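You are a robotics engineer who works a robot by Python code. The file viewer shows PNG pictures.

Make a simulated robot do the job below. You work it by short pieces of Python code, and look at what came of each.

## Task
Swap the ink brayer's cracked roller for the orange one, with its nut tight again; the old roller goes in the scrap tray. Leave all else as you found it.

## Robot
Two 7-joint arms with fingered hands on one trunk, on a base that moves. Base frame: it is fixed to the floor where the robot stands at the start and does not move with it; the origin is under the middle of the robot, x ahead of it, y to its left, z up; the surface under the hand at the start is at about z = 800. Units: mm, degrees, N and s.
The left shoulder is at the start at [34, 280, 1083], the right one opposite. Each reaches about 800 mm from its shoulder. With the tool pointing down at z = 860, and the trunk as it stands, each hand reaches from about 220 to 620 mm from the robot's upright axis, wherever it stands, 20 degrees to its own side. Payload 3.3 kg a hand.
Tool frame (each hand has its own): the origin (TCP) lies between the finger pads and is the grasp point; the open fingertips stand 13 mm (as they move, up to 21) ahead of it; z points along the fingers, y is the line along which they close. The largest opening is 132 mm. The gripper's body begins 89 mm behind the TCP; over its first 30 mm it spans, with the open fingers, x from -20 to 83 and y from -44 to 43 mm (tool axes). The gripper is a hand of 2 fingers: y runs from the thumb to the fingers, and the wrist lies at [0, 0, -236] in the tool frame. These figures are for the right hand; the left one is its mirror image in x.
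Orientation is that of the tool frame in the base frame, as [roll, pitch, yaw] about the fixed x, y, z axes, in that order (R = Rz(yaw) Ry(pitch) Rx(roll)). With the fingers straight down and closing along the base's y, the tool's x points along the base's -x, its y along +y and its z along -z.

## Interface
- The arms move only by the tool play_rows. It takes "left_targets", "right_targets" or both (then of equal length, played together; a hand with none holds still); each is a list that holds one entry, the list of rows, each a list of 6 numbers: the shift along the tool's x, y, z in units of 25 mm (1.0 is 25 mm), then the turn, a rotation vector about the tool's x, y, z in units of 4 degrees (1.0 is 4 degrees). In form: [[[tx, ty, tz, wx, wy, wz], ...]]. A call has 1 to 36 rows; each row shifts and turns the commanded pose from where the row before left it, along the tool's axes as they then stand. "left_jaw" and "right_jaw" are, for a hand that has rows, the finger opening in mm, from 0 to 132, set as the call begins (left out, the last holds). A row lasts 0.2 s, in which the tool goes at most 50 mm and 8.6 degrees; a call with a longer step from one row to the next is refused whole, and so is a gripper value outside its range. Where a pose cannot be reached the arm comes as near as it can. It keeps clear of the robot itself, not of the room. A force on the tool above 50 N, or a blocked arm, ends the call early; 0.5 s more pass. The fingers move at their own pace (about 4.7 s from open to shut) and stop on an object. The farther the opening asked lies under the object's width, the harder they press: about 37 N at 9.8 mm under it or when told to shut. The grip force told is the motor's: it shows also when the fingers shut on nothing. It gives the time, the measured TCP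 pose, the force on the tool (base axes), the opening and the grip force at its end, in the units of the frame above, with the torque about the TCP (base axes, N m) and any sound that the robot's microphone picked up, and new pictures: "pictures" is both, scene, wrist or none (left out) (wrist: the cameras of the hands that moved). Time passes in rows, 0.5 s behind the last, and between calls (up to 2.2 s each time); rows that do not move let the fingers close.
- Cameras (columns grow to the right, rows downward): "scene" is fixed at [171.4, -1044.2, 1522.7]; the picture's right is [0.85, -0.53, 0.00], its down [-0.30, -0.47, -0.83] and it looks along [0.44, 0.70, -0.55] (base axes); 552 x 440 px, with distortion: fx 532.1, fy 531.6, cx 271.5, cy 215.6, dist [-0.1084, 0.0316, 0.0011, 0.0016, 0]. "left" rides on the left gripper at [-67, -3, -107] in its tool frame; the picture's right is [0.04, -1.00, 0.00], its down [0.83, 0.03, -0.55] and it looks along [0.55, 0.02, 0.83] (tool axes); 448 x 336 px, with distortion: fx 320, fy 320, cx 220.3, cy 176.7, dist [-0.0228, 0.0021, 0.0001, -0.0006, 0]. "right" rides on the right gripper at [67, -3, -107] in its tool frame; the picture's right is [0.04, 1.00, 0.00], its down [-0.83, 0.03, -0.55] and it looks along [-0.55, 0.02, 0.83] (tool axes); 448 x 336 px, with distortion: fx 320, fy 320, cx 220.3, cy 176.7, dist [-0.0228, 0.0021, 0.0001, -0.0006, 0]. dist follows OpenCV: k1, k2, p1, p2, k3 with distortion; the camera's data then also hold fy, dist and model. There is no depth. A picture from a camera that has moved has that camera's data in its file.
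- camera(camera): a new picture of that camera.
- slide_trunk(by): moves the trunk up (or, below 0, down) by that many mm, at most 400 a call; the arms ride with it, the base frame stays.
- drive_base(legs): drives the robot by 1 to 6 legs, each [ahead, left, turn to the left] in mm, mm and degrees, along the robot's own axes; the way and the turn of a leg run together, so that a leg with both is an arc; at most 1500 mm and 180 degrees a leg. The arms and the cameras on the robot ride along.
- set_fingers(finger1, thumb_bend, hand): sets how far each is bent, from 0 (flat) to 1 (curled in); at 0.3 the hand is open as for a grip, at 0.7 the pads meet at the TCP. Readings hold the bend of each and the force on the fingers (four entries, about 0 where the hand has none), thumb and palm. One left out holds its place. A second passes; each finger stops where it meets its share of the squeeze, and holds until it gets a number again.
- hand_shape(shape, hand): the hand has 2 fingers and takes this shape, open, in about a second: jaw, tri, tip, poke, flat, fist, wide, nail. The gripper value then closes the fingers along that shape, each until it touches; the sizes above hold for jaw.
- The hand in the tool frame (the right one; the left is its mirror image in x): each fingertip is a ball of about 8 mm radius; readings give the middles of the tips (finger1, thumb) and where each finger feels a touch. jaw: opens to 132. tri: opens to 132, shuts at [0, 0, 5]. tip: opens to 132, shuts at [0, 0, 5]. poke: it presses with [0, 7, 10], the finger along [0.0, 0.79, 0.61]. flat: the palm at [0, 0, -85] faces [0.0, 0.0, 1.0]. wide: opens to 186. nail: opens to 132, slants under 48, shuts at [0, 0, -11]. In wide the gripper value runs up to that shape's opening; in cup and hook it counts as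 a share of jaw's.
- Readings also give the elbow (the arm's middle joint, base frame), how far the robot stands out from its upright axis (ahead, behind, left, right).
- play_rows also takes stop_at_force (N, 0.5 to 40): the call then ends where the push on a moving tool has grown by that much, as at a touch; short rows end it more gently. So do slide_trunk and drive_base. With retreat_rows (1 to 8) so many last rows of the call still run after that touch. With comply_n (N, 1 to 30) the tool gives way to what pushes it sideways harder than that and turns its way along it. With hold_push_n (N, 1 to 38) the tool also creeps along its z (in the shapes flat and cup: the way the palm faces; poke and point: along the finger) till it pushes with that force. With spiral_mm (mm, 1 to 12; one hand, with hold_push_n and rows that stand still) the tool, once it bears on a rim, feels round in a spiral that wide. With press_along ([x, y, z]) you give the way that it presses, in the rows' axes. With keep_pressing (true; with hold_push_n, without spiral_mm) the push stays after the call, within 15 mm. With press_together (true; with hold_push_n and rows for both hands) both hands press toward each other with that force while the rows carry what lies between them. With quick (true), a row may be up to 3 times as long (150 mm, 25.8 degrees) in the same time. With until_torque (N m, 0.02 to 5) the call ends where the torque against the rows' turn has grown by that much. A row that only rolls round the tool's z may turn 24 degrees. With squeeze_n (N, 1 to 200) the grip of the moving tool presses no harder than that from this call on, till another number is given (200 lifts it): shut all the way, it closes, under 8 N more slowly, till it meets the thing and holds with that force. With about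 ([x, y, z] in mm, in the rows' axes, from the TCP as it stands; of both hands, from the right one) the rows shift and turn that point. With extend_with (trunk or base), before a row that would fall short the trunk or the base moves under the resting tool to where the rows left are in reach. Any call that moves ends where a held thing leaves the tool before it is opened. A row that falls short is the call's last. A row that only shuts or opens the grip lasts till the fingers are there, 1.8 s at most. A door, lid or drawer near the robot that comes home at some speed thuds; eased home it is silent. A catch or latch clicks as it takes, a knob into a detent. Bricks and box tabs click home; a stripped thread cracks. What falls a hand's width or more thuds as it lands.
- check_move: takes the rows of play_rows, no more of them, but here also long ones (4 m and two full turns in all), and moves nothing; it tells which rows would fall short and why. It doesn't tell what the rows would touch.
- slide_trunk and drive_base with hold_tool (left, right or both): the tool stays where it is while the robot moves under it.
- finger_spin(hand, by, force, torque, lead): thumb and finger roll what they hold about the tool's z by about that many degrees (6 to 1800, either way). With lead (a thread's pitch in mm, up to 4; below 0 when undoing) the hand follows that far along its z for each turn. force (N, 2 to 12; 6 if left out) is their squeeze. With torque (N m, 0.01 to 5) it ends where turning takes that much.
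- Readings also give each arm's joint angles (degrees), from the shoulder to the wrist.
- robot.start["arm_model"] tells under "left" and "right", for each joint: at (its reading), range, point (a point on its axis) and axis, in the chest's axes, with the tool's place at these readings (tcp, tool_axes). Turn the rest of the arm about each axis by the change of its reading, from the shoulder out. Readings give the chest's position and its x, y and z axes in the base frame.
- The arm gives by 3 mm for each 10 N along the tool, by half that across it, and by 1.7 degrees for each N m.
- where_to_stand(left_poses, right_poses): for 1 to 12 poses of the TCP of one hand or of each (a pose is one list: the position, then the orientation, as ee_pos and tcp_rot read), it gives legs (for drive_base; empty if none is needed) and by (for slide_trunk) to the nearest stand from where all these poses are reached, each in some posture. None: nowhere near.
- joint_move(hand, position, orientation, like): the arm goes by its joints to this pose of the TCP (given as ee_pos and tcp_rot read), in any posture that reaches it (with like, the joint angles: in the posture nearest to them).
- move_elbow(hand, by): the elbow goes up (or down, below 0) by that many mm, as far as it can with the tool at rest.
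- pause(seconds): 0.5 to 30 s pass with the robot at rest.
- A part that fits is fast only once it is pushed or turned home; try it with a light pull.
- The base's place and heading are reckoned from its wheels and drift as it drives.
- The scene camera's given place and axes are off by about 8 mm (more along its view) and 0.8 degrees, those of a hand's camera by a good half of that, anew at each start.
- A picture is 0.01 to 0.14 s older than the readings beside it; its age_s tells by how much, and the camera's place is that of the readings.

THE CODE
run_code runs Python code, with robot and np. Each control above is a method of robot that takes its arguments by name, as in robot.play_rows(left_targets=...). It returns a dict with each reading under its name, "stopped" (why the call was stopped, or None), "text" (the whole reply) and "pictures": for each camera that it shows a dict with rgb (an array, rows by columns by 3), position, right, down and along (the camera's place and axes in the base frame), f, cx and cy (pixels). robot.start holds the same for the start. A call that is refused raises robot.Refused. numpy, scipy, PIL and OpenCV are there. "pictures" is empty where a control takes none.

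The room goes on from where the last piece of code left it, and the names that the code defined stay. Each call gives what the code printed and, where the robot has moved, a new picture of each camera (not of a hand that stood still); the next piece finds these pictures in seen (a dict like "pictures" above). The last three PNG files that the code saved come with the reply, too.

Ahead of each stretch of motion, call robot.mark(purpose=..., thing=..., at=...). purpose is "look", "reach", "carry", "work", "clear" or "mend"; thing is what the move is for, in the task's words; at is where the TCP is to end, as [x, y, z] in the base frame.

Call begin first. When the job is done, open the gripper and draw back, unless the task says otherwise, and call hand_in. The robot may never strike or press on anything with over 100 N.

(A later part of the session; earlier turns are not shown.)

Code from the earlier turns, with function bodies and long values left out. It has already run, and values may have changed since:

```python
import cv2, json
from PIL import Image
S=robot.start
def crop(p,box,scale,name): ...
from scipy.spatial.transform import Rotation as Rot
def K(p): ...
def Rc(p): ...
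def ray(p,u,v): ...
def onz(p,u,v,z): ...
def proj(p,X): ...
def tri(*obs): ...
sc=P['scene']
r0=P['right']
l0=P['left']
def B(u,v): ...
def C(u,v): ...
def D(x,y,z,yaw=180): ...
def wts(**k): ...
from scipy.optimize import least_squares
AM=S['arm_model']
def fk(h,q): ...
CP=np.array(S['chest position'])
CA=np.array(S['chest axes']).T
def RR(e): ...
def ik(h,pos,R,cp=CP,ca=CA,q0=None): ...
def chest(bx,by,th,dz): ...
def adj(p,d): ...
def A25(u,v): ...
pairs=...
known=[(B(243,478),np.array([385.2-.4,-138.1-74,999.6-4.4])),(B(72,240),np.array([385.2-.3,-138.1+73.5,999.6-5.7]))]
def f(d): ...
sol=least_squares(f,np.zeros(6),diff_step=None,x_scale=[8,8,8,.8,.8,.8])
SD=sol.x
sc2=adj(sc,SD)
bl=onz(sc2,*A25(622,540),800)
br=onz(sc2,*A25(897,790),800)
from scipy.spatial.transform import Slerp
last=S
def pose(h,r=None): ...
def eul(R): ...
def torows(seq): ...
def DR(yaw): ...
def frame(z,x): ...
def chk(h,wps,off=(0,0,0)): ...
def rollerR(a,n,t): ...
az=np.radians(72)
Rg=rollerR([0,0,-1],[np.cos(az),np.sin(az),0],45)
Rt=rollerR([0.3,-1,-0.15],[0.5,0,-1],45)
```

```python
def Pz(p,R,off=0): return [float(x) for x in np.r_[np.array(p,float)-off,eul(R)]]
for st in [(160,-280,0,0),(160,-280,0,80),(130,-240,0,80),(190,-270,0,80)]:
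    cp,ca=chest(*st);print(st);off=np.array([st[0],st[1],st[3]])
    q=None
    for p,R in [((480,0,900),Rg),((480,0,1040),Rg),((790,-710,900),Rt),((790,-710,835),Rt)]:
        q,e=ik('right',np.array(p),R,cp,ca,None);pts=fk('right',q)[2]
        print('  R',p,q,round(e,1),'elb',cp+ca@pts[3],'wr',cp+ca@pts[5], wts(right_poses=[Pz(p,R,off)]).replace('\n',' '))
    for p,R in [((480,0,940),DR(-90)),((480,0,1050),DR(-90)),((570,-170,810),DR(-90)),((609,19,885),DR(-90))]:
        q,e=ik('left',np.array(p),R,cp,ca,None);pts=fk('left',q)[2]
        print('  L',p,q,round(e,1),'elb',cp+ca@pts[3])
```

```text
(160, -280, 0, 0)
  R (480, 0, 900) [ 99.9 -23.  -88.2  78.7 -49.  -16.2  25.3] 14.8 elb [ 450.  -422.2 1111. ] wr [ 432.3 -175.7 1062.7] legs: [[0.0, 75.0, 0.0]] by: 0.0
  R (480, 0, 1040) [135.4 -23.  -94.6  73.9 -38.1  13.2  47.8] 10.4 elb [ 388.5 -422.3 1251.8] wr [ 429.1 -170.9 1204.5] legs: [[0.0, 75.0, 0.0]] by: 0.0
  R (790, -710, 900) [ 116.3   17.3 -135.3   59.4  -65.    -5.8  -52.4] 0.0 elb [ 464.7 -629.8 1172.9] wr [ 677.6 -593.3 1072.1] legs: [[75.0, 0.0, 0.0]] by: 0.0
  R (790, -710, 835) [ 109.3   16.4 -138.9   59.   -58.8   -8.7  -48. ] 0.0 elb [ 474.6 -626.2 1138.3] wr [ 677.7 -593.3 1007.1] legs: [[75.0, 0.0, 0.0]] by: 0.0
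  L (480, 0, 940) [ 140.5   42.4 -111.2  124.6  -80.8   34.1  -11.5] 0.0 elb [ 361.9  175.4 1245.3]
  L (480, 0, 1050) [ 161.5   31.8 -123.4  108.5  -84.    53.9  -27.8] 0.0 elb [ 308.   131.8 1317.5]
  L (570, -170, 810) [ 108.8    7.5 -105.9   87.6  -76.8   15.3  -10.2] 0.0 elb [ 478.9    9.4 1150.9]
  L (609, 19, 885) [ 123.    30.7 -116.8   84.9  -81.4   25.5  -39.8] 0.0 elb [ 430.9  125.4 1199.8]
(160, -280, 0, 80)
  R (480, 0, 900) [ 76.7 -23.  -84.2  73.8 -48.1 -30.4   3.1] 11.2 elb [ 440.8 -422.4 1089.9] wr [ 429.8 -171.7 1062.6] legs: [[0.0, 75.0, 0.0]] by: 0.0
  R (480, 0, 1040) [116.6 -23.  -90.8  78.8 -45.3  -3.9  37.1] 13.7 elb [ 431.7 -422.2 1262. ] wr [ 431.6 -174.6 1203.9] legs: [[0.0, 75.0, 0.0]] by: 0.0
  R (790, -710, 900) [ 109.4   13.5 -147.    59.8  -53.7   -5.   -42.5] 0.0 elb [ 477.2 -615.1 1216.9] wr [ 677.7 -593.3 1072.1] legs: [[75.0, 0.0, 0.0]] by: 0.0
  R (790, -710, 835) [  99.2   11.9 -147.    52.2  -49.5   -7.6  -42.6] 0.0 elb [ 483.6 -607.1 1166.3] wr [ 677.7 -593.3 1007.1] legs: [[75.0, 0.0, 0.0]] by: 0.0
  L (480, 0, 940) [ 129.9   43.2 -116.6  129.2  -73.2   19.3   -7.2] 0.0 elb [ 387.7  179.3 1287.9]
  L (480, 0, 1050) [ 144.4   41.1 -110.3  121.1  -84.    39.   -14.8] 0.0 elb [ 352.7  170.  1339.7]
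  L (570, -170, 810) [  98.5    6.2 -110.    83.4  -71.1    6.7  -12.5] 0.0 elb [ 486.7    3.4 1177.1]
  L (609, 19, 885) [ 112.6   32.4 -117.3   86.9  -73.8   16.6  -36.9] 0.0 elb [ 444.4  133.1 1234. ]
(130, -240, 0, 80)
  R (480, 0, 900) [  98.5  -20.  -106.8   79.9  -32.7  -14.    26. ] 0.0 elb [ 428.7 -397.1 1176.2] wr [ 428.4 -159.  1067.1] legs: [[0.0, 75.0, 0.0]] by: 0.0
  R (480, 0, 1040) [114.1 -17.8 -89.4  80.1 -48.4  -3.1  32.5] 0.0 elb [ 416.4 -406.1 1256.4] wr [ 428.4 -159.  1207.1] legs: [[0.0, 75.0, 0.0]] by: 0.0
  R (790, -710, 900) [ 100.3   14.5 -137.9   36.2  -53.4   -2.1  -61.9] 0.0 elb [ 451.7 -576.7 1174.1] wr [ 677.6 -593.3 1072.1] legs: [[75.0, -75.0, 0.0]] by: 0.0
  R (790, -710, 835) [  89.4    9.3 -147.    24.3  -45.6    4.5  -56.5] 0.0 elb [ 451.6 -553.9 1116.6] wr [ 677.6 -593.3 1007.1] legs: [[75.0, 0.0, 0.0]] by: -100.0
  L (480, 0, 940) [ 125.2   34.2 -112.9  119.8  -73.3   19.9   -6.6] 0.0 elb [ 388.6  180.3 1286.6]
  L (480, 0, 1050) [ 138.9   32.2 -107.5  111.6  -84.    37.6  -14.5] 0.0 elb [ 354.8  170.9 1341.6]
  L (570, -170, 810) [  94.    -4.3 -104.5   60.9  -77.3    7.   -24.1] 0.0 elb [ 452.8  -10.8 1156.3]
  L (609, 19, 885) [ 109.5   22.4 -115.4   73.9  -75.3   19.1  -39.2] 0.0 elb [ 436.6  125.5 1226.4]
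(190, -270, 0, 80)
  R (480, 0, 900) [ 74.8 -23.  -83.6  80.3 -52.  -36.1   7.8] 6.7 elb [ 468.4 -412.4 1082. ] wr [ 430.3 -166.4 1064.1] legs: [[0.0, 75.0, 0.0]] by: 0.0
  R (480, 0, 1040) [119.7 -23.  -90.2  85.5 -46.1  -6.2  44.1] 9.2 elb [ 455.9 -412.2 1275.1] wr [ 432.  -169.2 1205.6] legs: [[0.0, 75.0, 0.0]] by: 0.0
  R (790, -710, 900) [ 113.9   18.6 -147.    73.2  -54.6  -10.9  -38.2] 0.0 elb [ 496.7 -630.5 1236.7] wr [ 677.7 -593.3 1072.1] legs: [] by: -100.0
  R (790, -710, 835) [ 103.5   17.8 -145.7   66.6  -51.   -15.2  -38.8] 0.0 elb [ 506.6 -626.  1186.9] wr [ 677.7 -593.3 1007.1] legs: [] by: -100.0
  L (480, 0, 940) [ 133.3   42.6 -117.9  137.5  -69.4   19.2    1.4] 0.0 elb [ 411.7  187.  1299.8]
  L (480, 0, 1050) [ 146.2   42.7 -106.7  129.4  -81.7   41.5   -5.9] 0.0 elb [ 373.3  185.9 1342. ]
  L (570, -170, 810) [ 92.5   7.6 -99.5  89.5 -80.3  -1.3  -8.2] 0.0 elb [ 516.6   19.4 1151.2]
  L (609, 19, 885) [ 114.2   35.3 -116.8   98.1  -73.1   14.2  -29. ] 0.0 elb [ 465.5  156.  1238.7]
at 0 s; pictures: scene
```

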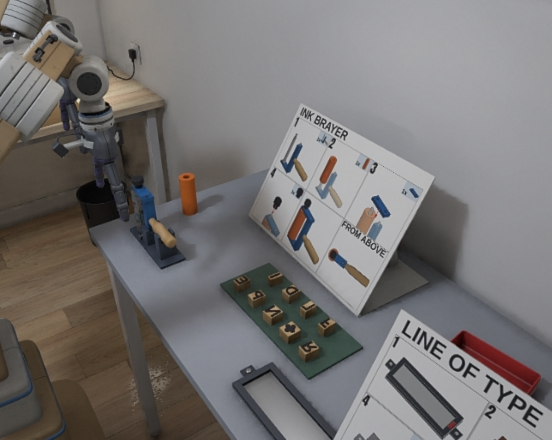

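```python
LP=[((480,0,940),DR(-90)),((480,0,1050),DR(-90)),((560,-150,810),DR(-90)),((560,-90,810),DR(-90)),((609,19,885),DR(-90)),((570,10,1030),DR(-90))]
RP=[((480,0,900),Rg),((480,0,1040),Rg)]
for st in [(115,-215,0,0),(115,-215,0,80),(120,-200,0,0),(120,-200,0,80)]:
    cp,ca=chest(*st);print(st);off=np.array([st[0],st[1],st[3]])
    print(wts(right_poses=[Pz(p,R,off) for p,R in RP]).replace('\n',' '),'|',wts(left_poses=[Pz(p,R,off) for p,R in LP]).replace('\n',' '))
    print(chk('left',LP,off))
    for h,L in(('right',RP),('left',LP)):
        for p,R in L:
            q,e=ik(h,np.array(p),R,cp,ca,None);print('  ',h,p,q,round(e,1))
```

```text
(115, -215, 0, 0)
legs: [] by: 0.0 | legs: [[75.0, 0.0, 0.0]] by: 0.0
every row is in reach
left fingertips at the last pose, as now bent (base frame): [[379.0, 226.0, 1025.0], [528.0, 226.0, 1026.0]]
   right (480, 0, 900) [ 109.9  -13.4 -100.1   86.5  -38.2   -7.1   31.7] 0.0
   right (480, 0, 1040) [126.2 -12.6 -88.   78.3 -48.6  10.2  35.3] 0.0
   left (480, 0, 940) [ 132.3   28.2 -106.1  109.2  -81.8   32.6  -11.4] 0.0
   left (480, 0, 1050) [ 152.4   18.8 -119.    93.4  -84.    53.6  -27.3] 0.0
   left (560, -150, 810) [ 104.7   -5.3 -103.2   61.7  -82.6   16.2  -23.2] 0.0
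   left (560, -90, 810) [ 108.4    6.4 -108.6   76.6  -76.9   17.9  -20.2] 0.0
   left (609, 19, 885) [ 119.    13.2 -119.4   63.2  -80.8   32.   -43.8] 0.0
   left (570, 10, 1030) [ 142.2    4.1 -137.    62.4  -83.9   60.3  -49.9] 0.0
(115, -215, 0, 80)
legs: [] by: 0.0 | legs: [[75.0, 0.0, 0.0]] by: 0.0
every row is in reach
left fingertips at the last pose, as now bent (base frame): [[379.0, 226.0, 945.0], [528.0, 226.0, 946.0]]
   right (480, 0, 900) [  98.9  -14.8 -107.5   83.9  -31.4  -13.6   24.4] 0.0
   right (480, 0, 1040) [116.5 -12.6 -93.7  84.9 -43.8  -0.8  34.1] 0.0
   left (480, 0, 940) [ 120.7   29.5 -107.7  113.8  -77.    19.6   -7.1] 0.0
   left (480, 0, 1050) [ 136.7   26.8 -106.5  105.8  -84.    37.3  -14.7] 0.0
   left (560, -150, 810) [  96.4   -6.6 -110.6   59.3  -73.1   12.6  -22.6] 0.0
   left (560, -90, 810) [  97.6    5.5 -110.3   72.1  -72.     9.5  -22.5] 0.0
   left (609, 19, 885) [ 108.1   15.9 -115.4   65.4  -76.    21.2  -40.9] 0.0
   left (570, 10, 1030) [ 130.1   16.  -117.8   75.5  -84.    37.4  -37.2] 0.0
(120, -200, 0, 0)
legs: [] by: 0.0 | legs: [[75.0, 0.0, 0.0]] by: 0.0
every row is in reach
left fingertips at the last pose, as now bent (base frame): [[374.0, 211.0, 1025.0], [523.0, 211.0, 1026.0]]
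   right (480, 0, 900) [109.6 -10.4 -99.2  91.3 -39.2  -9.1  32.3] 0.0
   right (480, 0, 1040) [127.1  -9.3 -88.7  83.9 -47.4   9.5  37.9] 0.0
   left (480, 0, 940) [ 131.7   26.2 -104.3  109.8  -81.6   32.6   -8.3] 0.0
   left (480, 0, 1050) [ 151.8   17.7 -116.4   94.   -84.    53.6  -24.2] 0.0
   left (560, -150, 810) [ 106.3   -8.  -106.3   61.6  -79.9   19.3  -20.5] 0.0
   left (560, -90, 810) [ 108.3    4.3 -107.9   76.1  -77.1   17.9  -18.4] 0.0
   left (609, 19, 885) [ 118.7   12.4 -117.2   64.7  -81.4   30.9  -41.2] 0.0
   left (570, 10, 1030) [ 142.5    3.6 -134.3   63.9  -83.8   59.4  -46.7] 0.0
(120, -200, 0, 80)
legs: [] by: 0.0 | legs: [[75.0, 0.0, 0.0]] by: 0.0
every row is in reach
left fingertips at the last pose, as now bent (base frame): [[374.0, 211.0, 945.0], [523.0, 211.0, 946.0]]
   right (480, 0, 900) [ 103.5  -13.5 -112.6   89.3  -26.7  -14.    29.5] 0.0
   right (480, 0, 1040) [118.4  -9.7 -95.5  90.3 -41.7  -1.4  37. ] 0.0
   left (480, 0, 940) [ 121.8   26.9 -108.7  114.6  -74.6   20.2   -3.6] 0.0
   left (480, 0, 1050) [ 135.9   25.1 -104.3  106.4  -84.    37.3  -11.6] 0.0
   left (560, -150, 810) [  96.    -9.2 -110.1   57.5  -73.6   12.6  -21.9] 0.0
   left (560, -90, 810) [  96.6    3.5 -108.5   71.1  -73.4    8.4  -21.6] 0.0
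   left (609, 19, 885) [ 108.    14.9 -114.3   67.   -76.2   20.5  -38.2] 0.0
   left (570, 10, 1030) [ 130.    14.9 -116.3   76.8  -83.7   37.3  -34.2] 0.0
at 0 s; pictures: scene
```

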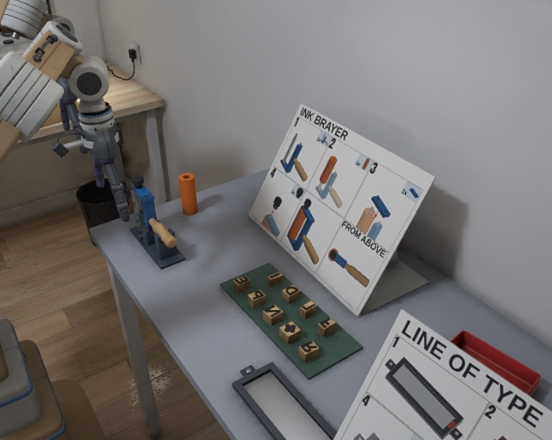

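```python
LOG=[]
def rep(r,h=None):
    global last
    last=r;LOG.append(r)
    print('t',r.get('t'),'stopped:',r['stopped'])
    for hh in ([h] if h else ['left','right']):
        print(' ',hh,'pos',r[hh+'_ee_pos'],'rot',r[hh+'_tcp_rot'],'F',r[hh+'_force'],'M',list(r[hh+'_moment']),'w',r[hh+'_grip_width'],'gf',r[hh+'_grip_force'])
    ex={k:v for k,v in r.items() if k not in S}
    if ex: print('  extra',ex)
    return r
robot.mark(purpose='reach',thing="ink brayer's nut",at=[520,-104,1107])
r=rep(robot.slide_trunk(by=80));print(r['chest position'],r['chest axes'])
r=rep(robot.drive_base(legs=[[130,-230,0]]));print(r['text'])
```

```text
t 1.5 stopped: None
  left pos [390.9, 126.3, 1106.3] rot [180.0, -0.1, -180.0] F [-0.4, -0.2, 0.8] M [-0.02, 0.0, -0.04] w 132.0 gf 0.1
  right pos [385.7, -138.3, 1078.0] rot [-180.0, 0.0, -180.0] F [-0.8, -1.0, 0.9] M [0.03, 0.0, 0.02] w 131.7 gf 0.1
[12.1, 0.0, 1164.4] [[0.9992, 0.0, -0.0389], [0.0, 1.0, 0.0001], [0.0389, -0.0001, 0.9992]]
t 3.8 stopped: None
  left pos [518.9, -106.6, 1106.4] rot [180.0, -0.2, 179.7] F [0.4, -0.1, 0.3] M [0.02, 0.0, 0.0] w 132.0 gf 0.0
  right pos [512.8, -371.1, 1078.8] rot [179.9, -0.2, 179.6] F [1.0, 0.3, 0.0] M [0.01, 0.0, -0.02] w 131.7 gf 0.0
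t: 3.8
left_ee_pos: [518.9, -106.6, 1106.4]
left_tcp_rot: [180.0, -0.2, 179.7]
left_force: [0.4, -0.1, 0.3]
left_moment: [0.02, 0.0, 0.0]
left_grip_width: 132.0
left_grip_force: 0.0
left_shape: jaw
left_bend: [0.3, 0.3]
left_finger forces: [0.0, 0.0, 0.0, 0.0, 0.1, 0.1]
left_fingertips: [[0.4, 74.0, 6.1], [0.4, -75.3, 5.0]]
left_joint angles: [141.8, 3.4, -114.3, 78.5, -83.7, 52.3, -113.1]
left_elbow: [356.9, 40.2, 1376.4]
right_ee_pos: [512.8, -371.1, 1078.8]
right_tcp_rot: [179.9, -0.2, 179.6]
right_force: [1.0, 0.3, 0.0]
right_moment: [0.01, 0.0, -0.02]
right_grip_width: 131.7
right_grip_force: 0.0
right_shape: jaw
right_bend: [0.3, 0.3]
right_finger forces: [0.0, 0.0, 0.0, 0.1, 0.0, 0.0]
right_fingertips: [[0.3, 73.5, 5.7], [0.4, -74.0, 4.4]]
right_joint angles: [137.0, 9.0, -108.8, 86.3, -83.8, 44.8, 72.2]
right_elbow: [366.9, -530.7, 1364.6]
trunk travel left (down, up): [-445.0, 316.0]
robot x, y, heading: [130.4, -230.7, -0.4]
stands out: [482.0, 302.0, 344.0, 365.0]
chest position: [140.2, -230.0, 1163.7]
chest axes: [[0.9992, -0.0071, -0.0389], [0.0071, 1.0, 0.0005], [0.0389, -0.0008, 0.9992]]
at 4 s; pictures: scene, right, left
```

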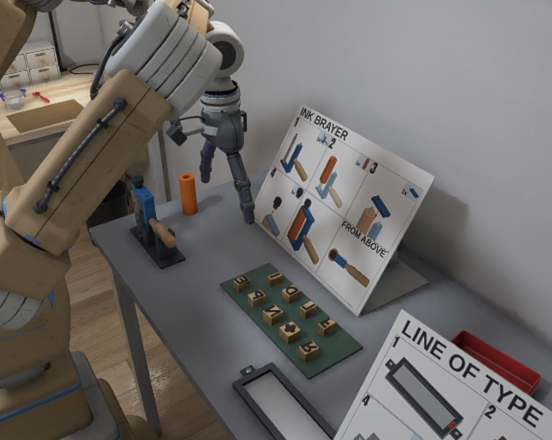

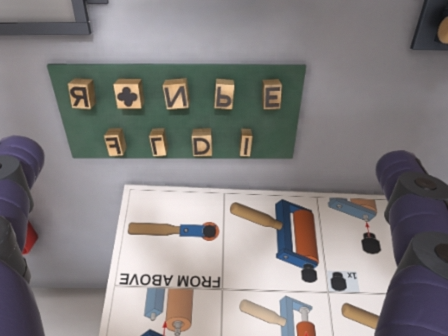

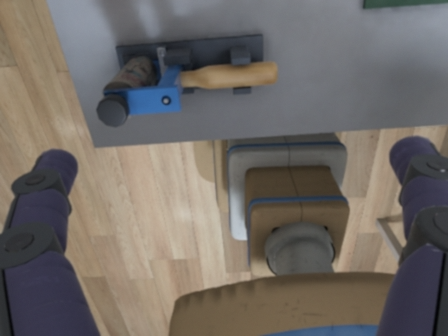

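```python
l1=seen['left'];r1=seen['right'];s1=seen['scene']
def avg(cam,n=6):
    ps=[robot.camera(camera=cam)['pictures'][cam] for _ in range(n)]
    p=dict(ps[-1]);p['rgb']=np.clip(np.mean([q['rgb'].astype(float) for q in ps],0)+.5,0,255).astype(np.uint8);return p
def zoom(p,box,scale,name,pts=None,gamma=1.0,grid=10,curves=None):
    x0,y0,x1,y1=box
    a=(255*(p['rgb'][y0:y1,x0:x1]/255.)**gamma).astype(np.uint8)
    im=cv2.resize(a,None,fx=scale,fy=scale,interpolation=cv2.INTER_CUBIC)
    T=lambda u,v:(int(round((u-x0+.5)*scale-.5)),int(round((v-y0+.5)*scale-.5)))
    if grid:
        for u in range(-(-x0//grid)*grid,x1,grid):
            X=T(u,0)[0];cv2.line(im,(X,0),(X,8),(255,255,0),1);cv2.putText(im,str(u),(X-12,20),0,.4,(255,255,0),1)
        for v in range(-(-y0//grid)*grid,y1,grid):
            Y=T(0,v)[1];cv2.line(im,(0,Y),(8,Y),(255,255,0),1);cv2.putText(im,str(v),(10,Y+4),0,.4,(255,255,0),1)
    if pts is not None:
        for u,v in proj(p,pts): cv2.drawMarker(im,T(u,v),(0,255,0),0,9,1)
    for c in curves or []:
        for u,v in proj(p,c): cv2.circle(im,T(u,v),1,(0,255,0),-1)
    Image.fromarray(im).save(name)
l1=avg('left',4)
zoom(l1,(85,30,205,140),9,'a.png',gamma=.7)
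Image.fromarray(cv2.resize(r1['rgb'][180:336,100:400][::-1,::-1],None,fx=4.5,fy=4.5,interpolation=cv2.INTER_CUBIC)).save('b.png')
s1=avg('scene',4);zoom(s1,(115,160,215,250),11,'c.png',gamma=.7)
print(robot.camera(camera='left')['text'])
```

```text
taken
at 4 s; pictures: a.png, b.png, c.png
```

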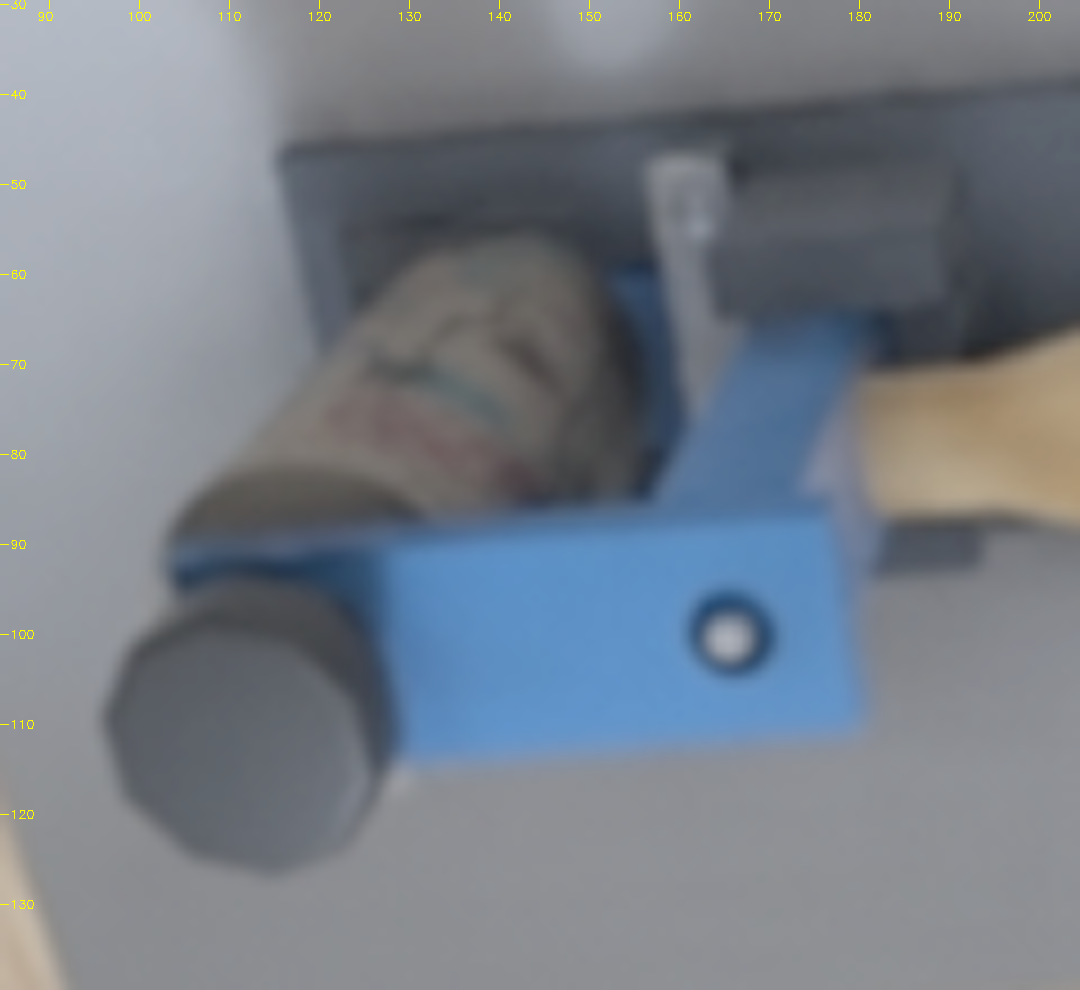

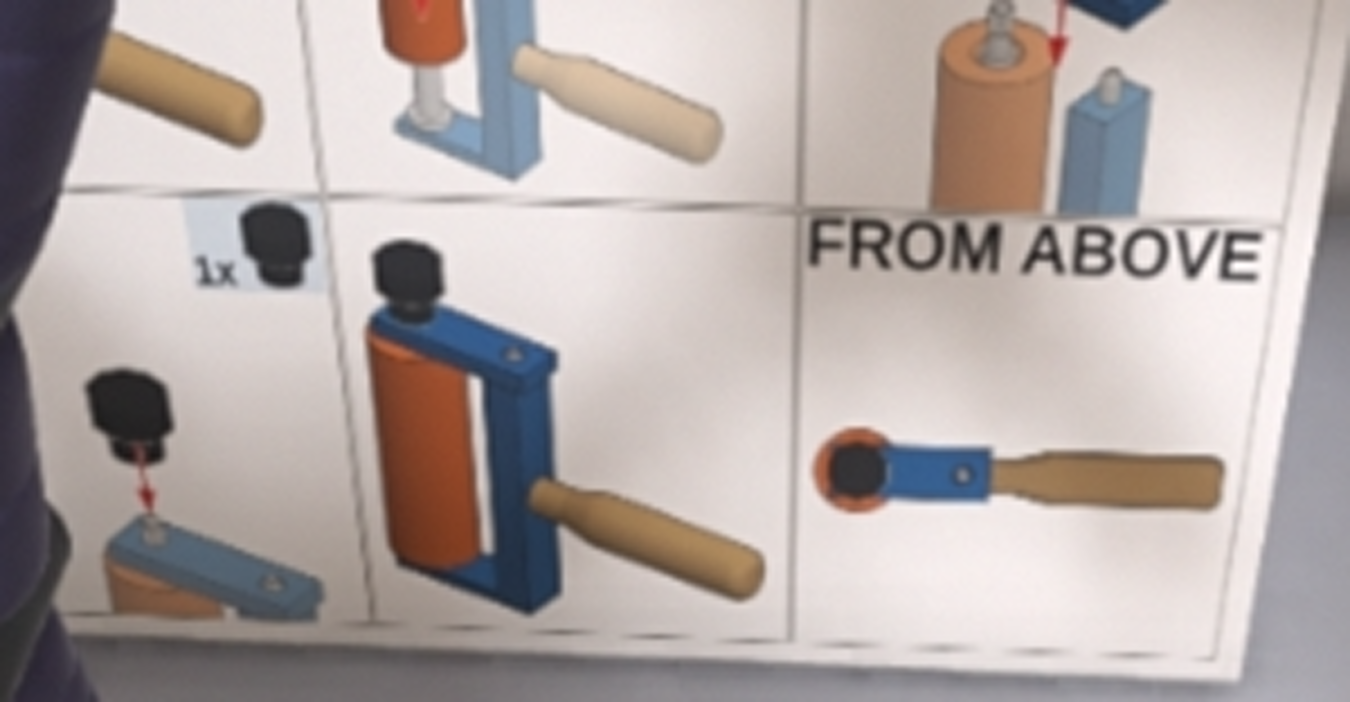

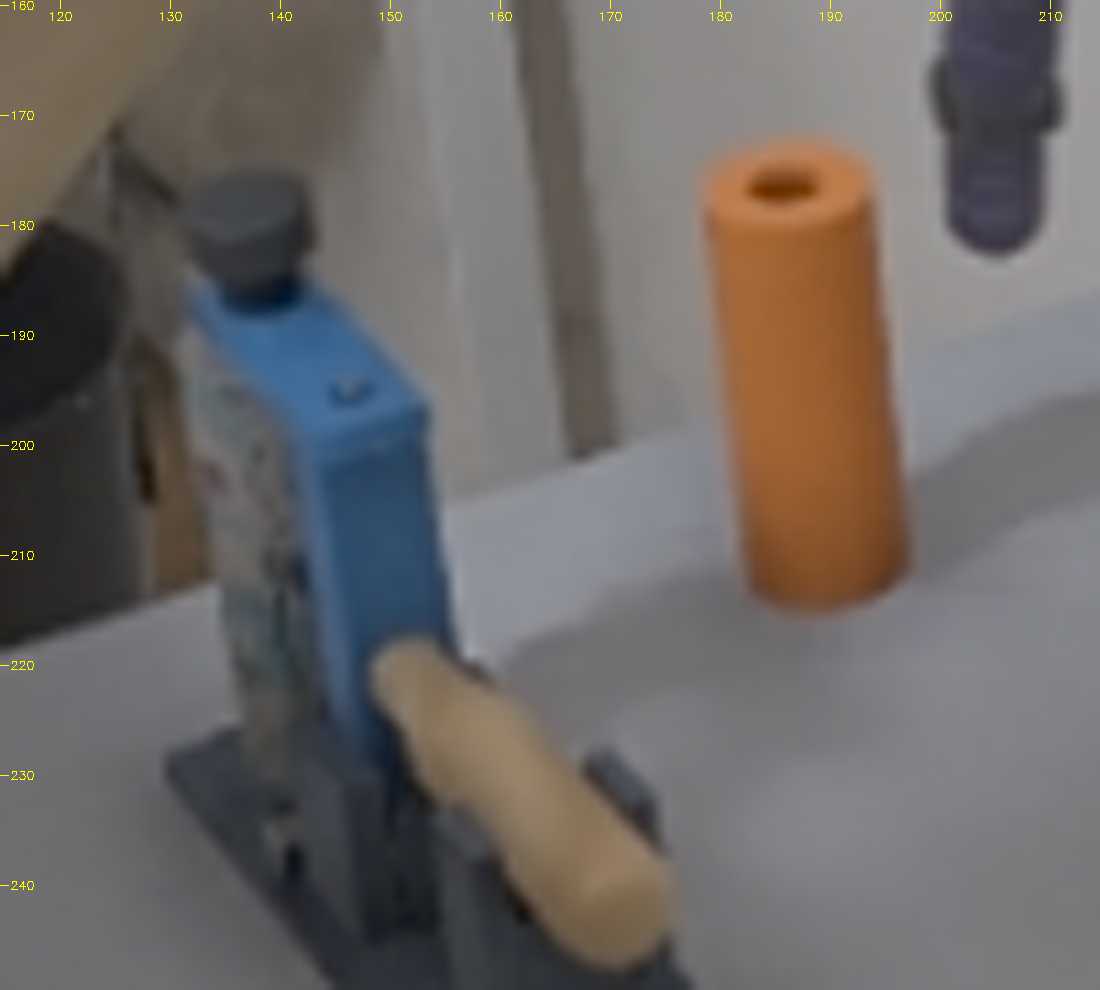

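```python
print('nut top',tri((l1,111.3,112.3),(sc2,137,178)))
print('pin',tri((l1,165.5,100.5),(sc2,146.3,194.5)),tri((l1,165.5,100.5),(r0,*C(987,698))))
print('plate corner',tri((l1,180.5,111),(r0,*C(943,660))),tri((l1,176.5,87),(r0,*C(930,730))))
print('table corner',onz(l1,95,147,801),tri((l1,95,147),(l0,260,67)))
print('mat corner',tri((l1,335,9),(r0,*C(294,564))),tri((r1,305,65),(r0,*C(294,564))),tri((r1,305,65),(l1,335,9)))
print('nut dia',onz(l1,96,110,955),onz(l1,126,115,955))
print('plate',[onz(l1,u,v,928) for u,v in [(180.5,111),(176.5,87),(103.5,91.5),(129,114)]])
print('tray',onz(r1,38,236,840),onz(r1,30,223,840),onz(r1,25,252,840))
```

```text
nut top (array([481.9,  -7. , 950.9]), [2.0, 2.0])
pin (array([483.2, -52.3, 930.4]), [1.6, 1.6]) (array([483.9, -52.4, 928.7]), [0.4, 0.4])
plate corner (array([472.6, -65.3, 927.6]), [0.0, 0.0]) (array([496. , -64.3, 928.3]), [0.2, 0.2])
table corner [372.2  85.5 801. ] (array([368.4,  87.8, 795.6]), [1.0, 1.0])
mat corner (array([ 536. , -254.7,  808. ]), [17.2, 17.2]) (array([ 538.3, -272.5,  808.7]), [1.3, 1.3]) (array([ 541.8, -255.4,  765.6]), [9.3, 9.3])
nut dia [488.2   2.8 955. ] [482.3 -22.  955. ]
plate [array([472.8, -65.4, 928. ]), array([495.9, -64.4, 928. ]), array([495.1,   2.8, 928. ]), array([472.2, -16.1, 928. ])]
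tray [ 791.3 -632.7  840. ] [ 765.8 -637.1  840. ] [ 826.4 -662.9  840. ]
at 4 s; pictures: none, as the robot has not moved
```

```python
def dense(start,wps,rad=25):
    Ps=[np.array(start[0],float)]+[np.array(w[0],float) for w in wps];Rs=[start[1]]+[w[1] for w in wps]
    n=len(Ps)-1;sl=Slerp(np.arange(n+1),Rot.from_matrix(np.array(Rs)))
    L=[max(np.linalg.norm(Ps[i+1]-Ps[i]),1e-6) for i in range(n)]
    def lin(s):
        i=min(int(s),n-1);return Ps[i]+(s-i)*(Ps[i+1]-Ps[i])
    ss=np.linspace(0,n,200*n+1);pp=np.array([lin(s) for s in ss])
    for i in range(1,n):
        rr=wps[i-1][2] if len(wps[i-1])>2 else rad
        if rr<=0: continue
        a=min(rr/L[i-1],.5);b=min(rr/L[i],.5);m=(ss>i-a)&(ss<i+b)
        t=np.where(ss[m]<i,.5*(ss[m]-(i-a))/a,.5+.5*(ss[m]-i)/b)[:,None]
        pp[m]=(1-t)**2*lin(i-a)+2*t*(1-t)*Ps[i]+t**2*lin(i+b)
    return ss,pp,sl
def plan(start,wps,v=36,w=7,n=None,rad=25):
    ss,pp,sl=dense(start,wps,rad);rr=sl(ss)
    c=np.maximum(np.linalg.norm(np.diff(pp,axis=0),axis=1)/v,np.degrees((rr[:-1].inv()*rr[1:]).magnitude())/w)+1e-9
    c=np.r_[0,np.cumsum(c)]
    def prof(n): return np.minimum(1,np.minimum(np.arange(n)+1,n-np.arange(n))*.4)
    if n is None:
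        n=1
        while prof(n).sum()<c[-1]: n+=1
    u=np.cumsum(prof(n));u=u/u[-1]*c[-1]
    return [start]+[(np.array([np.interp(x,c,pp[:,k]) for k in range(3)]),sl(min(np.interp(x,c,ss),ss[-1])).as_matrix()) for x in u]
def go(left=None,right=None,v=36,w=7,n=None,rad=25,check=False,hold=0,**kw):
    W={h:x for h,x in(('left',left),('right',right)) if x}
    if n is None: n=max(len(plan(pose(h),x,v,w,None,rad))-1 for h,x in W.items())
    a={h+'_targets':[torows(plan(pose(h),x,v,w,n,rad))+[[0.]*6]*hold] for h,x in W.items()}
    if check: print(n,'rows:',robot.check_move(**a)['text']);return
    return rep(robot.play_rows(**a,**kw),list(W)[0] if len(W)==1 else None)
az=np.radians(75);Rg=rollerR([0,0,-1],[np.cos(az),np.sin(az),0],45)
go(left=[((484,-8,1040),DR(-90)),((484,-8,995),DR(-90))],right=[((432,-195,965),Rg)],check=True)
zoom(l1,(300,0,448,60),6,'a.png',gamma=.7)
```

```text
16 rows: every row is in reach
left fingertips at the last pose, as now bent (base frame): [[409.0, -7.0, 992.0], [558.0, -7.0, 992.0]]
right fingertips at the last pose, as now bent (base frame): [[361.0, -172.0, 963.0], [504.0, -210.0, 963.0]]
at 4 s; pictures: scene, a.png
```

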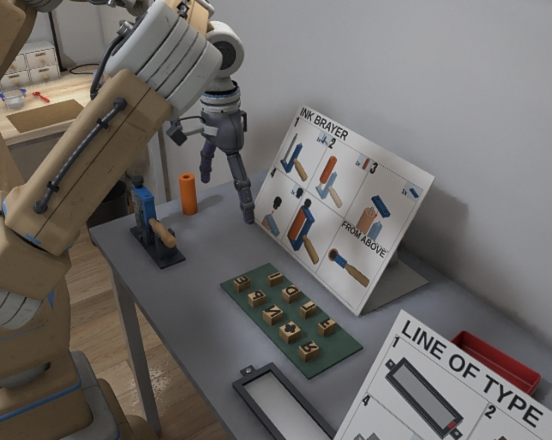

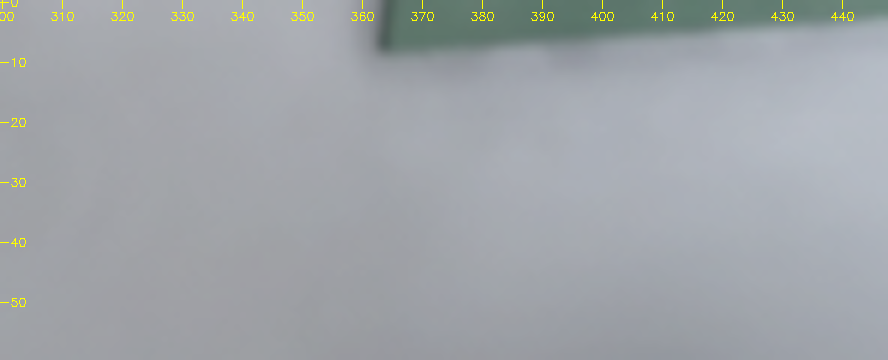

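```python
robot.mark(purpose='reach',thing="ink brayer's nut",at=[484,-8,990])
r=rep(robot.hand_shape(shape='tip',hand='left'),'left')
r=go(left=[((484,-8,1040),DR(-90)),((484,-8,990),DR(-90))],right=[((432,-195,965),Rg)],left_jaw=44,right_jaw=60)
print(r['text'])
l2=avg('left',4);r2=avg('right',4)
zoom(l2,(120,20,330,200),5,'a.png',gamma=.7,pts=[(484,-7.5,952),(484,-52.4,929)])
zoom(r2,(130,80,310,280),5,'b.png',gamma=.7,pts=[(484,-7.5,952),(484,-52.4,929)])
```

```text
t 4.7 stopped: None
  left pos [519.3, -106.3, 1107.2] rot [-179.9, -0.1, 179.7] F [0.4, -0.2, 1.1] M [-0.01, 0.0, -0.01] w 132.0 gf 0.0
t 9.1 stopped: None
  left pos [483.5, -7.0, 992.0] rot [-179.9, -0.2, -90.2] F [-0.9, -0.3, 0.0] M [-0.04, 0.0, -0.02] w 42.5 gf 0.0
  right pos [430.3, -197.6, 964.6] rot [179.7, 44.8, -105.3] F [-0.6, -0.5, -0.3] M [0.01, -0.02, 0.03] w 59.3 gf 0.1
  extra {"left joints allow a turn about the tool's z of": [170.0, -180.0], "right joints allow a turn about the tool's z of": [140.0, -200.0]}
t: 9.1
left_ee_pos: [483.5, -7.0, 992.0]
left_tcp_rot: [-179.9, -0.2, -90.2]
left_force: [-0.9, -0.3, 0.0]
left_moment: [-0.04, 0.0, -0.02]
left_grip_width: 42.5
left_grip_force: 0.0
left_shape: tip
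left_bend: [0.57, 0.57]
left_finger forces: [0.1, 0.0, 0.0, 0.1, 0.0, 0.1]
left_fingertips: [[0.1, 28.9, 5.7], [-0.6, -30.3, 5.7]]
left_joint angles: [134.6, 29.0, -117.2, 115.9, -69.5, 30.7, -6.2]
left_elbow: [364.0, 164.4, 1336.2]
right_ee_pos: [430.3, -197.6, 964.6]
right_tcp_rot: [179.7, 44.8, -105.3]
right_force: [-0.6, -0.5, -0.3]
right_moment: [0.01, -0.02, 0.03]
right_grip_width: 59.3
right_grip_force: 0.1
right_shape: jaw
right_bend: [0.52, 0.52]
right_finger forces: [0.0, 0.1, 0.0, 0.0, 0.0, 0.0]
right_fingertips: [[0.1, 37.5, 5.3], [0.5, -38.3, 4.7]]
right_joint angles: [109.4, 21.3, -103.8, 132.3, -36.3, -18.2, 31.1]
right_elbow: [422.3, -591.7, 1241.9]
left joints allow a turn about the tool's z of: [170.0, -180.0]
right joints allow a turn about the tool's z of: [140.0, -200.0]
trunk travel left (down, up): [-445.0, 316.0]
robot x, y, heading: [130.2, -230.3, -0.4]
stands out: [421.0, 302.0, 468.0, 426.0]
chest position: [140.1, -229.2, 1163.3]
chest axes: [[0.9992, -0.0069, -0.0384], [0.0069, 1.0, -0.0004], [0.0384, 0.0001, 0.9993]]
at 9 s; pictures: scene, right, left, a.png, b.png
```

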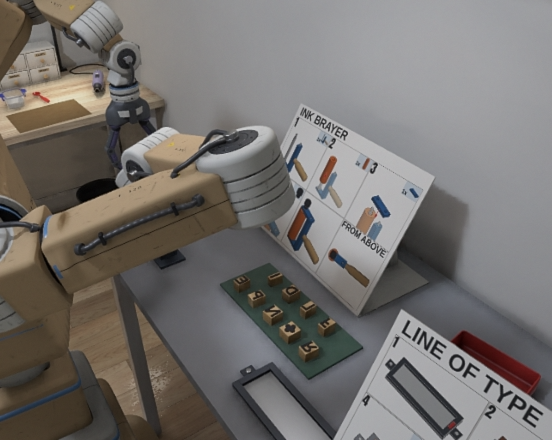

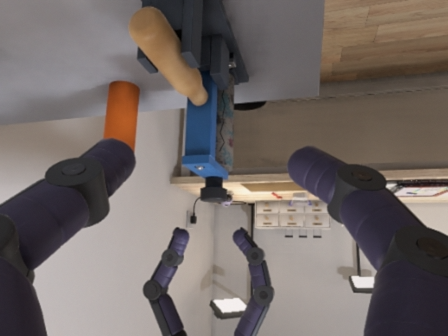

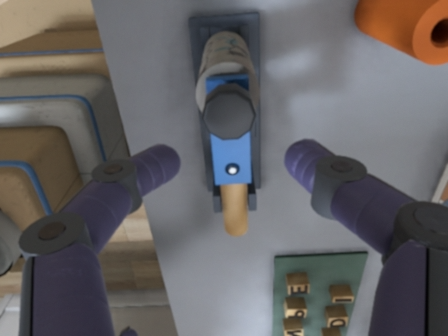

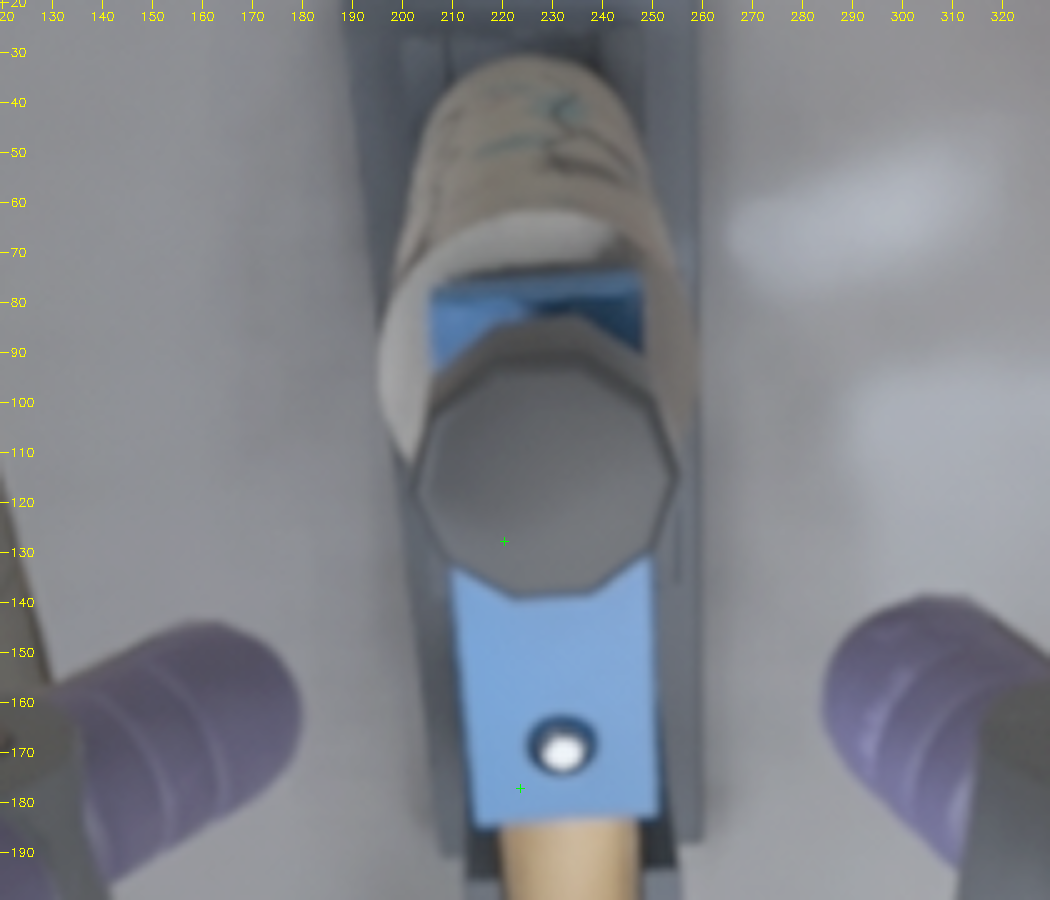

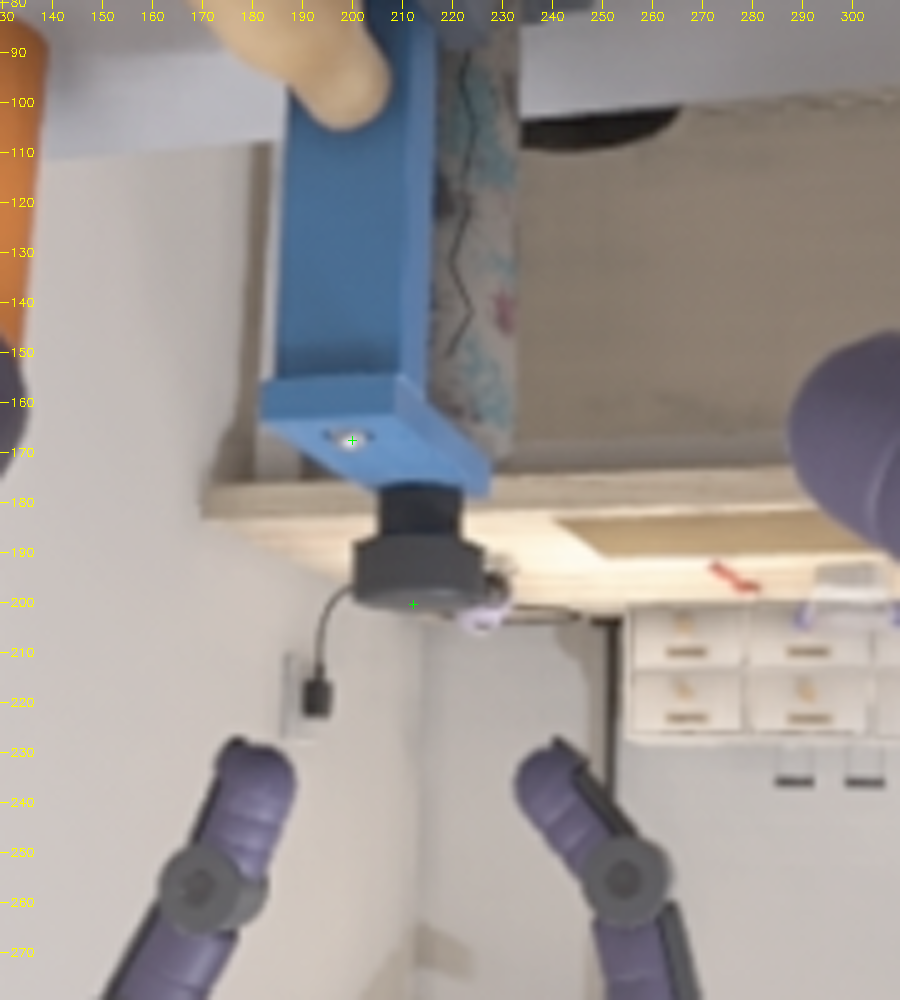

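```python
from scipy.ndimage import map_coordinates,gaussian_filter
R2=last
def tips(h,r):
    p,R=pose(h,r);return np.array([p+R@np.array(t) for t in r[h+'_fingertips']])
def ball(p,X,rad=8,n=48):
    d=X-p['position'];L=np.linalg.norm(d);d=d/L;a=np.cross(d,[1,.3,.2]);a/=np.linalg.norm(a);b=np.cross(d,a)
    t=np.linspace(0,2*np.pi,n,endpoint=False)[:,None];return X+rad*(np.cos(t)*a+np.sin(t)*b)
def circ(c,rad,n=48):
    t=np.linspace(0,2*np.pi,n,endpoint=False);return np.array(c,float)+rad*np.c_[np.cos(t),np.sin(t),0*t]
print(proj(l2,tips('left',R2)),proj(r2,tips('right',R2)),proj(r2,tips('left',R2)))
print(proj(l0,tips('left',S)),proj(r0,tips('right',S)))
zoom(l2,(120,120,340,210),5,'a.png',gamma=.7,curves=[ball(l2,X) for X in tips('left',R2)])
zoom(r2,(80,125,350,260),5,'b.png',gamma=.7,curves=[ball(r2,X) for X in list(tips('right',R2))+list(tips('left',R2))])
zoom(l0,(20,120,448,200),3,'c.png',gamma=.7,curves=[ball(l0,X) for X in tips('left',S)],grid=20)
for h,p,r_ in(('left',l0,S),('left',l2,R2),('right',r0,S),('right',r2,R2)):
    pp,R=pose(h,r_);print(R.T@(p['position']-pp),(R.T@Rc(p)).T.round(4).tolist())
```

```text
[[148.7 165.4]
 [294.  159. ]] [[310.8 162.5]
 [123.6 155.9]] [[240.8 235.5]
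 [182.9 234.5]]
[[ 46.8 168.3]
 [410.1 157. ]] [[396.9 165.5]
 [ 36.5 154.2]]
[ -66.8   -1.5 -106.5] [[0.0418, -0.9992, 0.0019], [0.8336, 0.0338, -0.5513], [0.5507, 0.0246, 0.8343]]
[ -67.    -3.3 -106. ] [[0.0402, -0.9991, 0.0019], [0.8335, 0.0325, -0.5518], [0.5513, 0.0237, 0.8341]]
[  66.4   -2.6 -107.1] [[0.0402, 0.9992, 0.001], [-0.8328, 0.0341, -0.5525], [-0.5521, 0.0215, 0.8335]]
[  65.6   -2.1 -106.7] [[0.0402, 0.9992, 0.0007], [-0.8338, 0.0339, -0.551], [-0.5506, 0.0215, 0.8345]]
at 9 s; pictures: a.png, b.png, c.png
```

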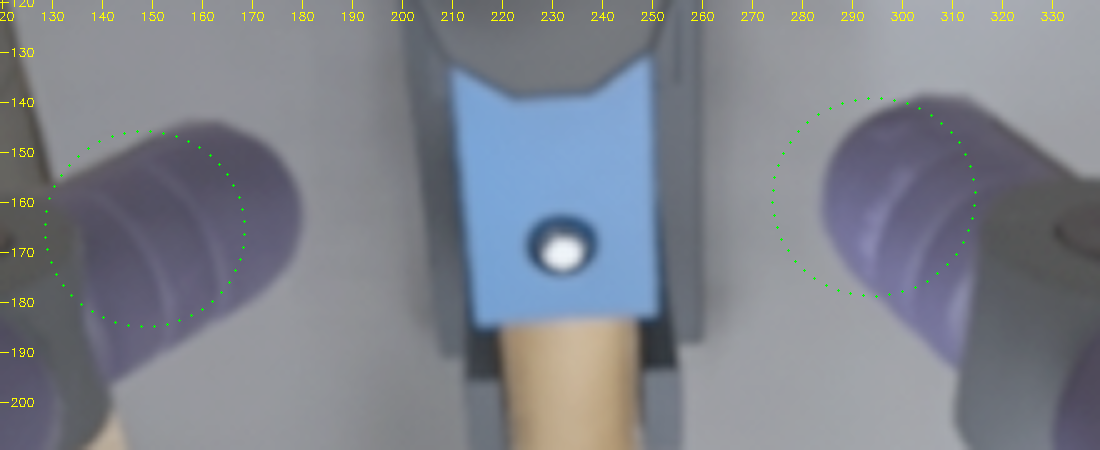

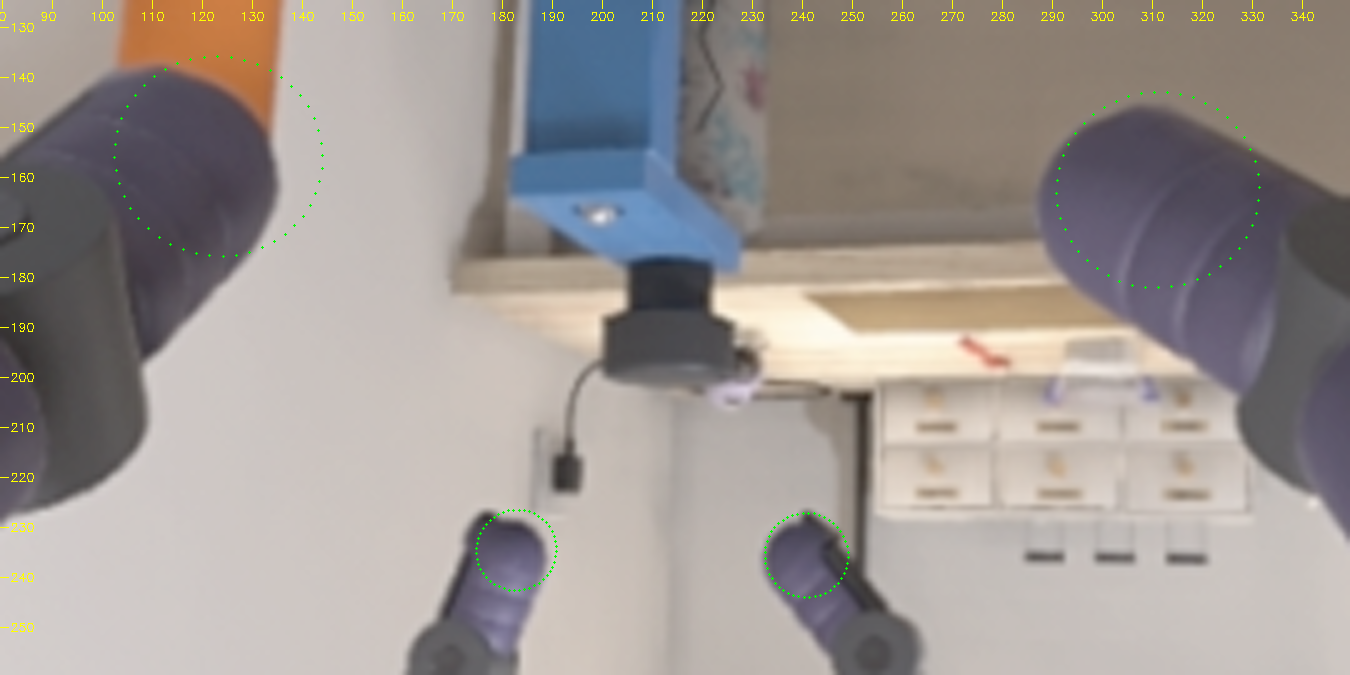

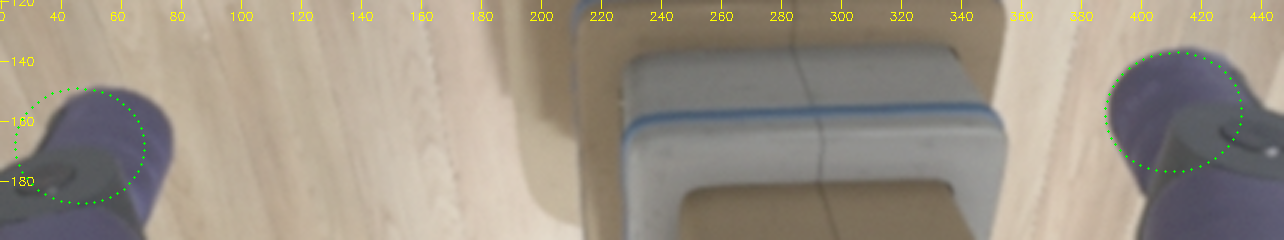

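```python
zoom(l2,(170,0,448,290),4,'a.png',gamma=.7,grid=20)
zoom(r2,(90,0,340,130),5,'b.png',gamma=.6,grid=10)
zoom(r2,(165,145,265,250),11,'c.png',gamma=.6,grid=10)
```

```text
at 9 s; pictures: a.png, b.png, c.png
```

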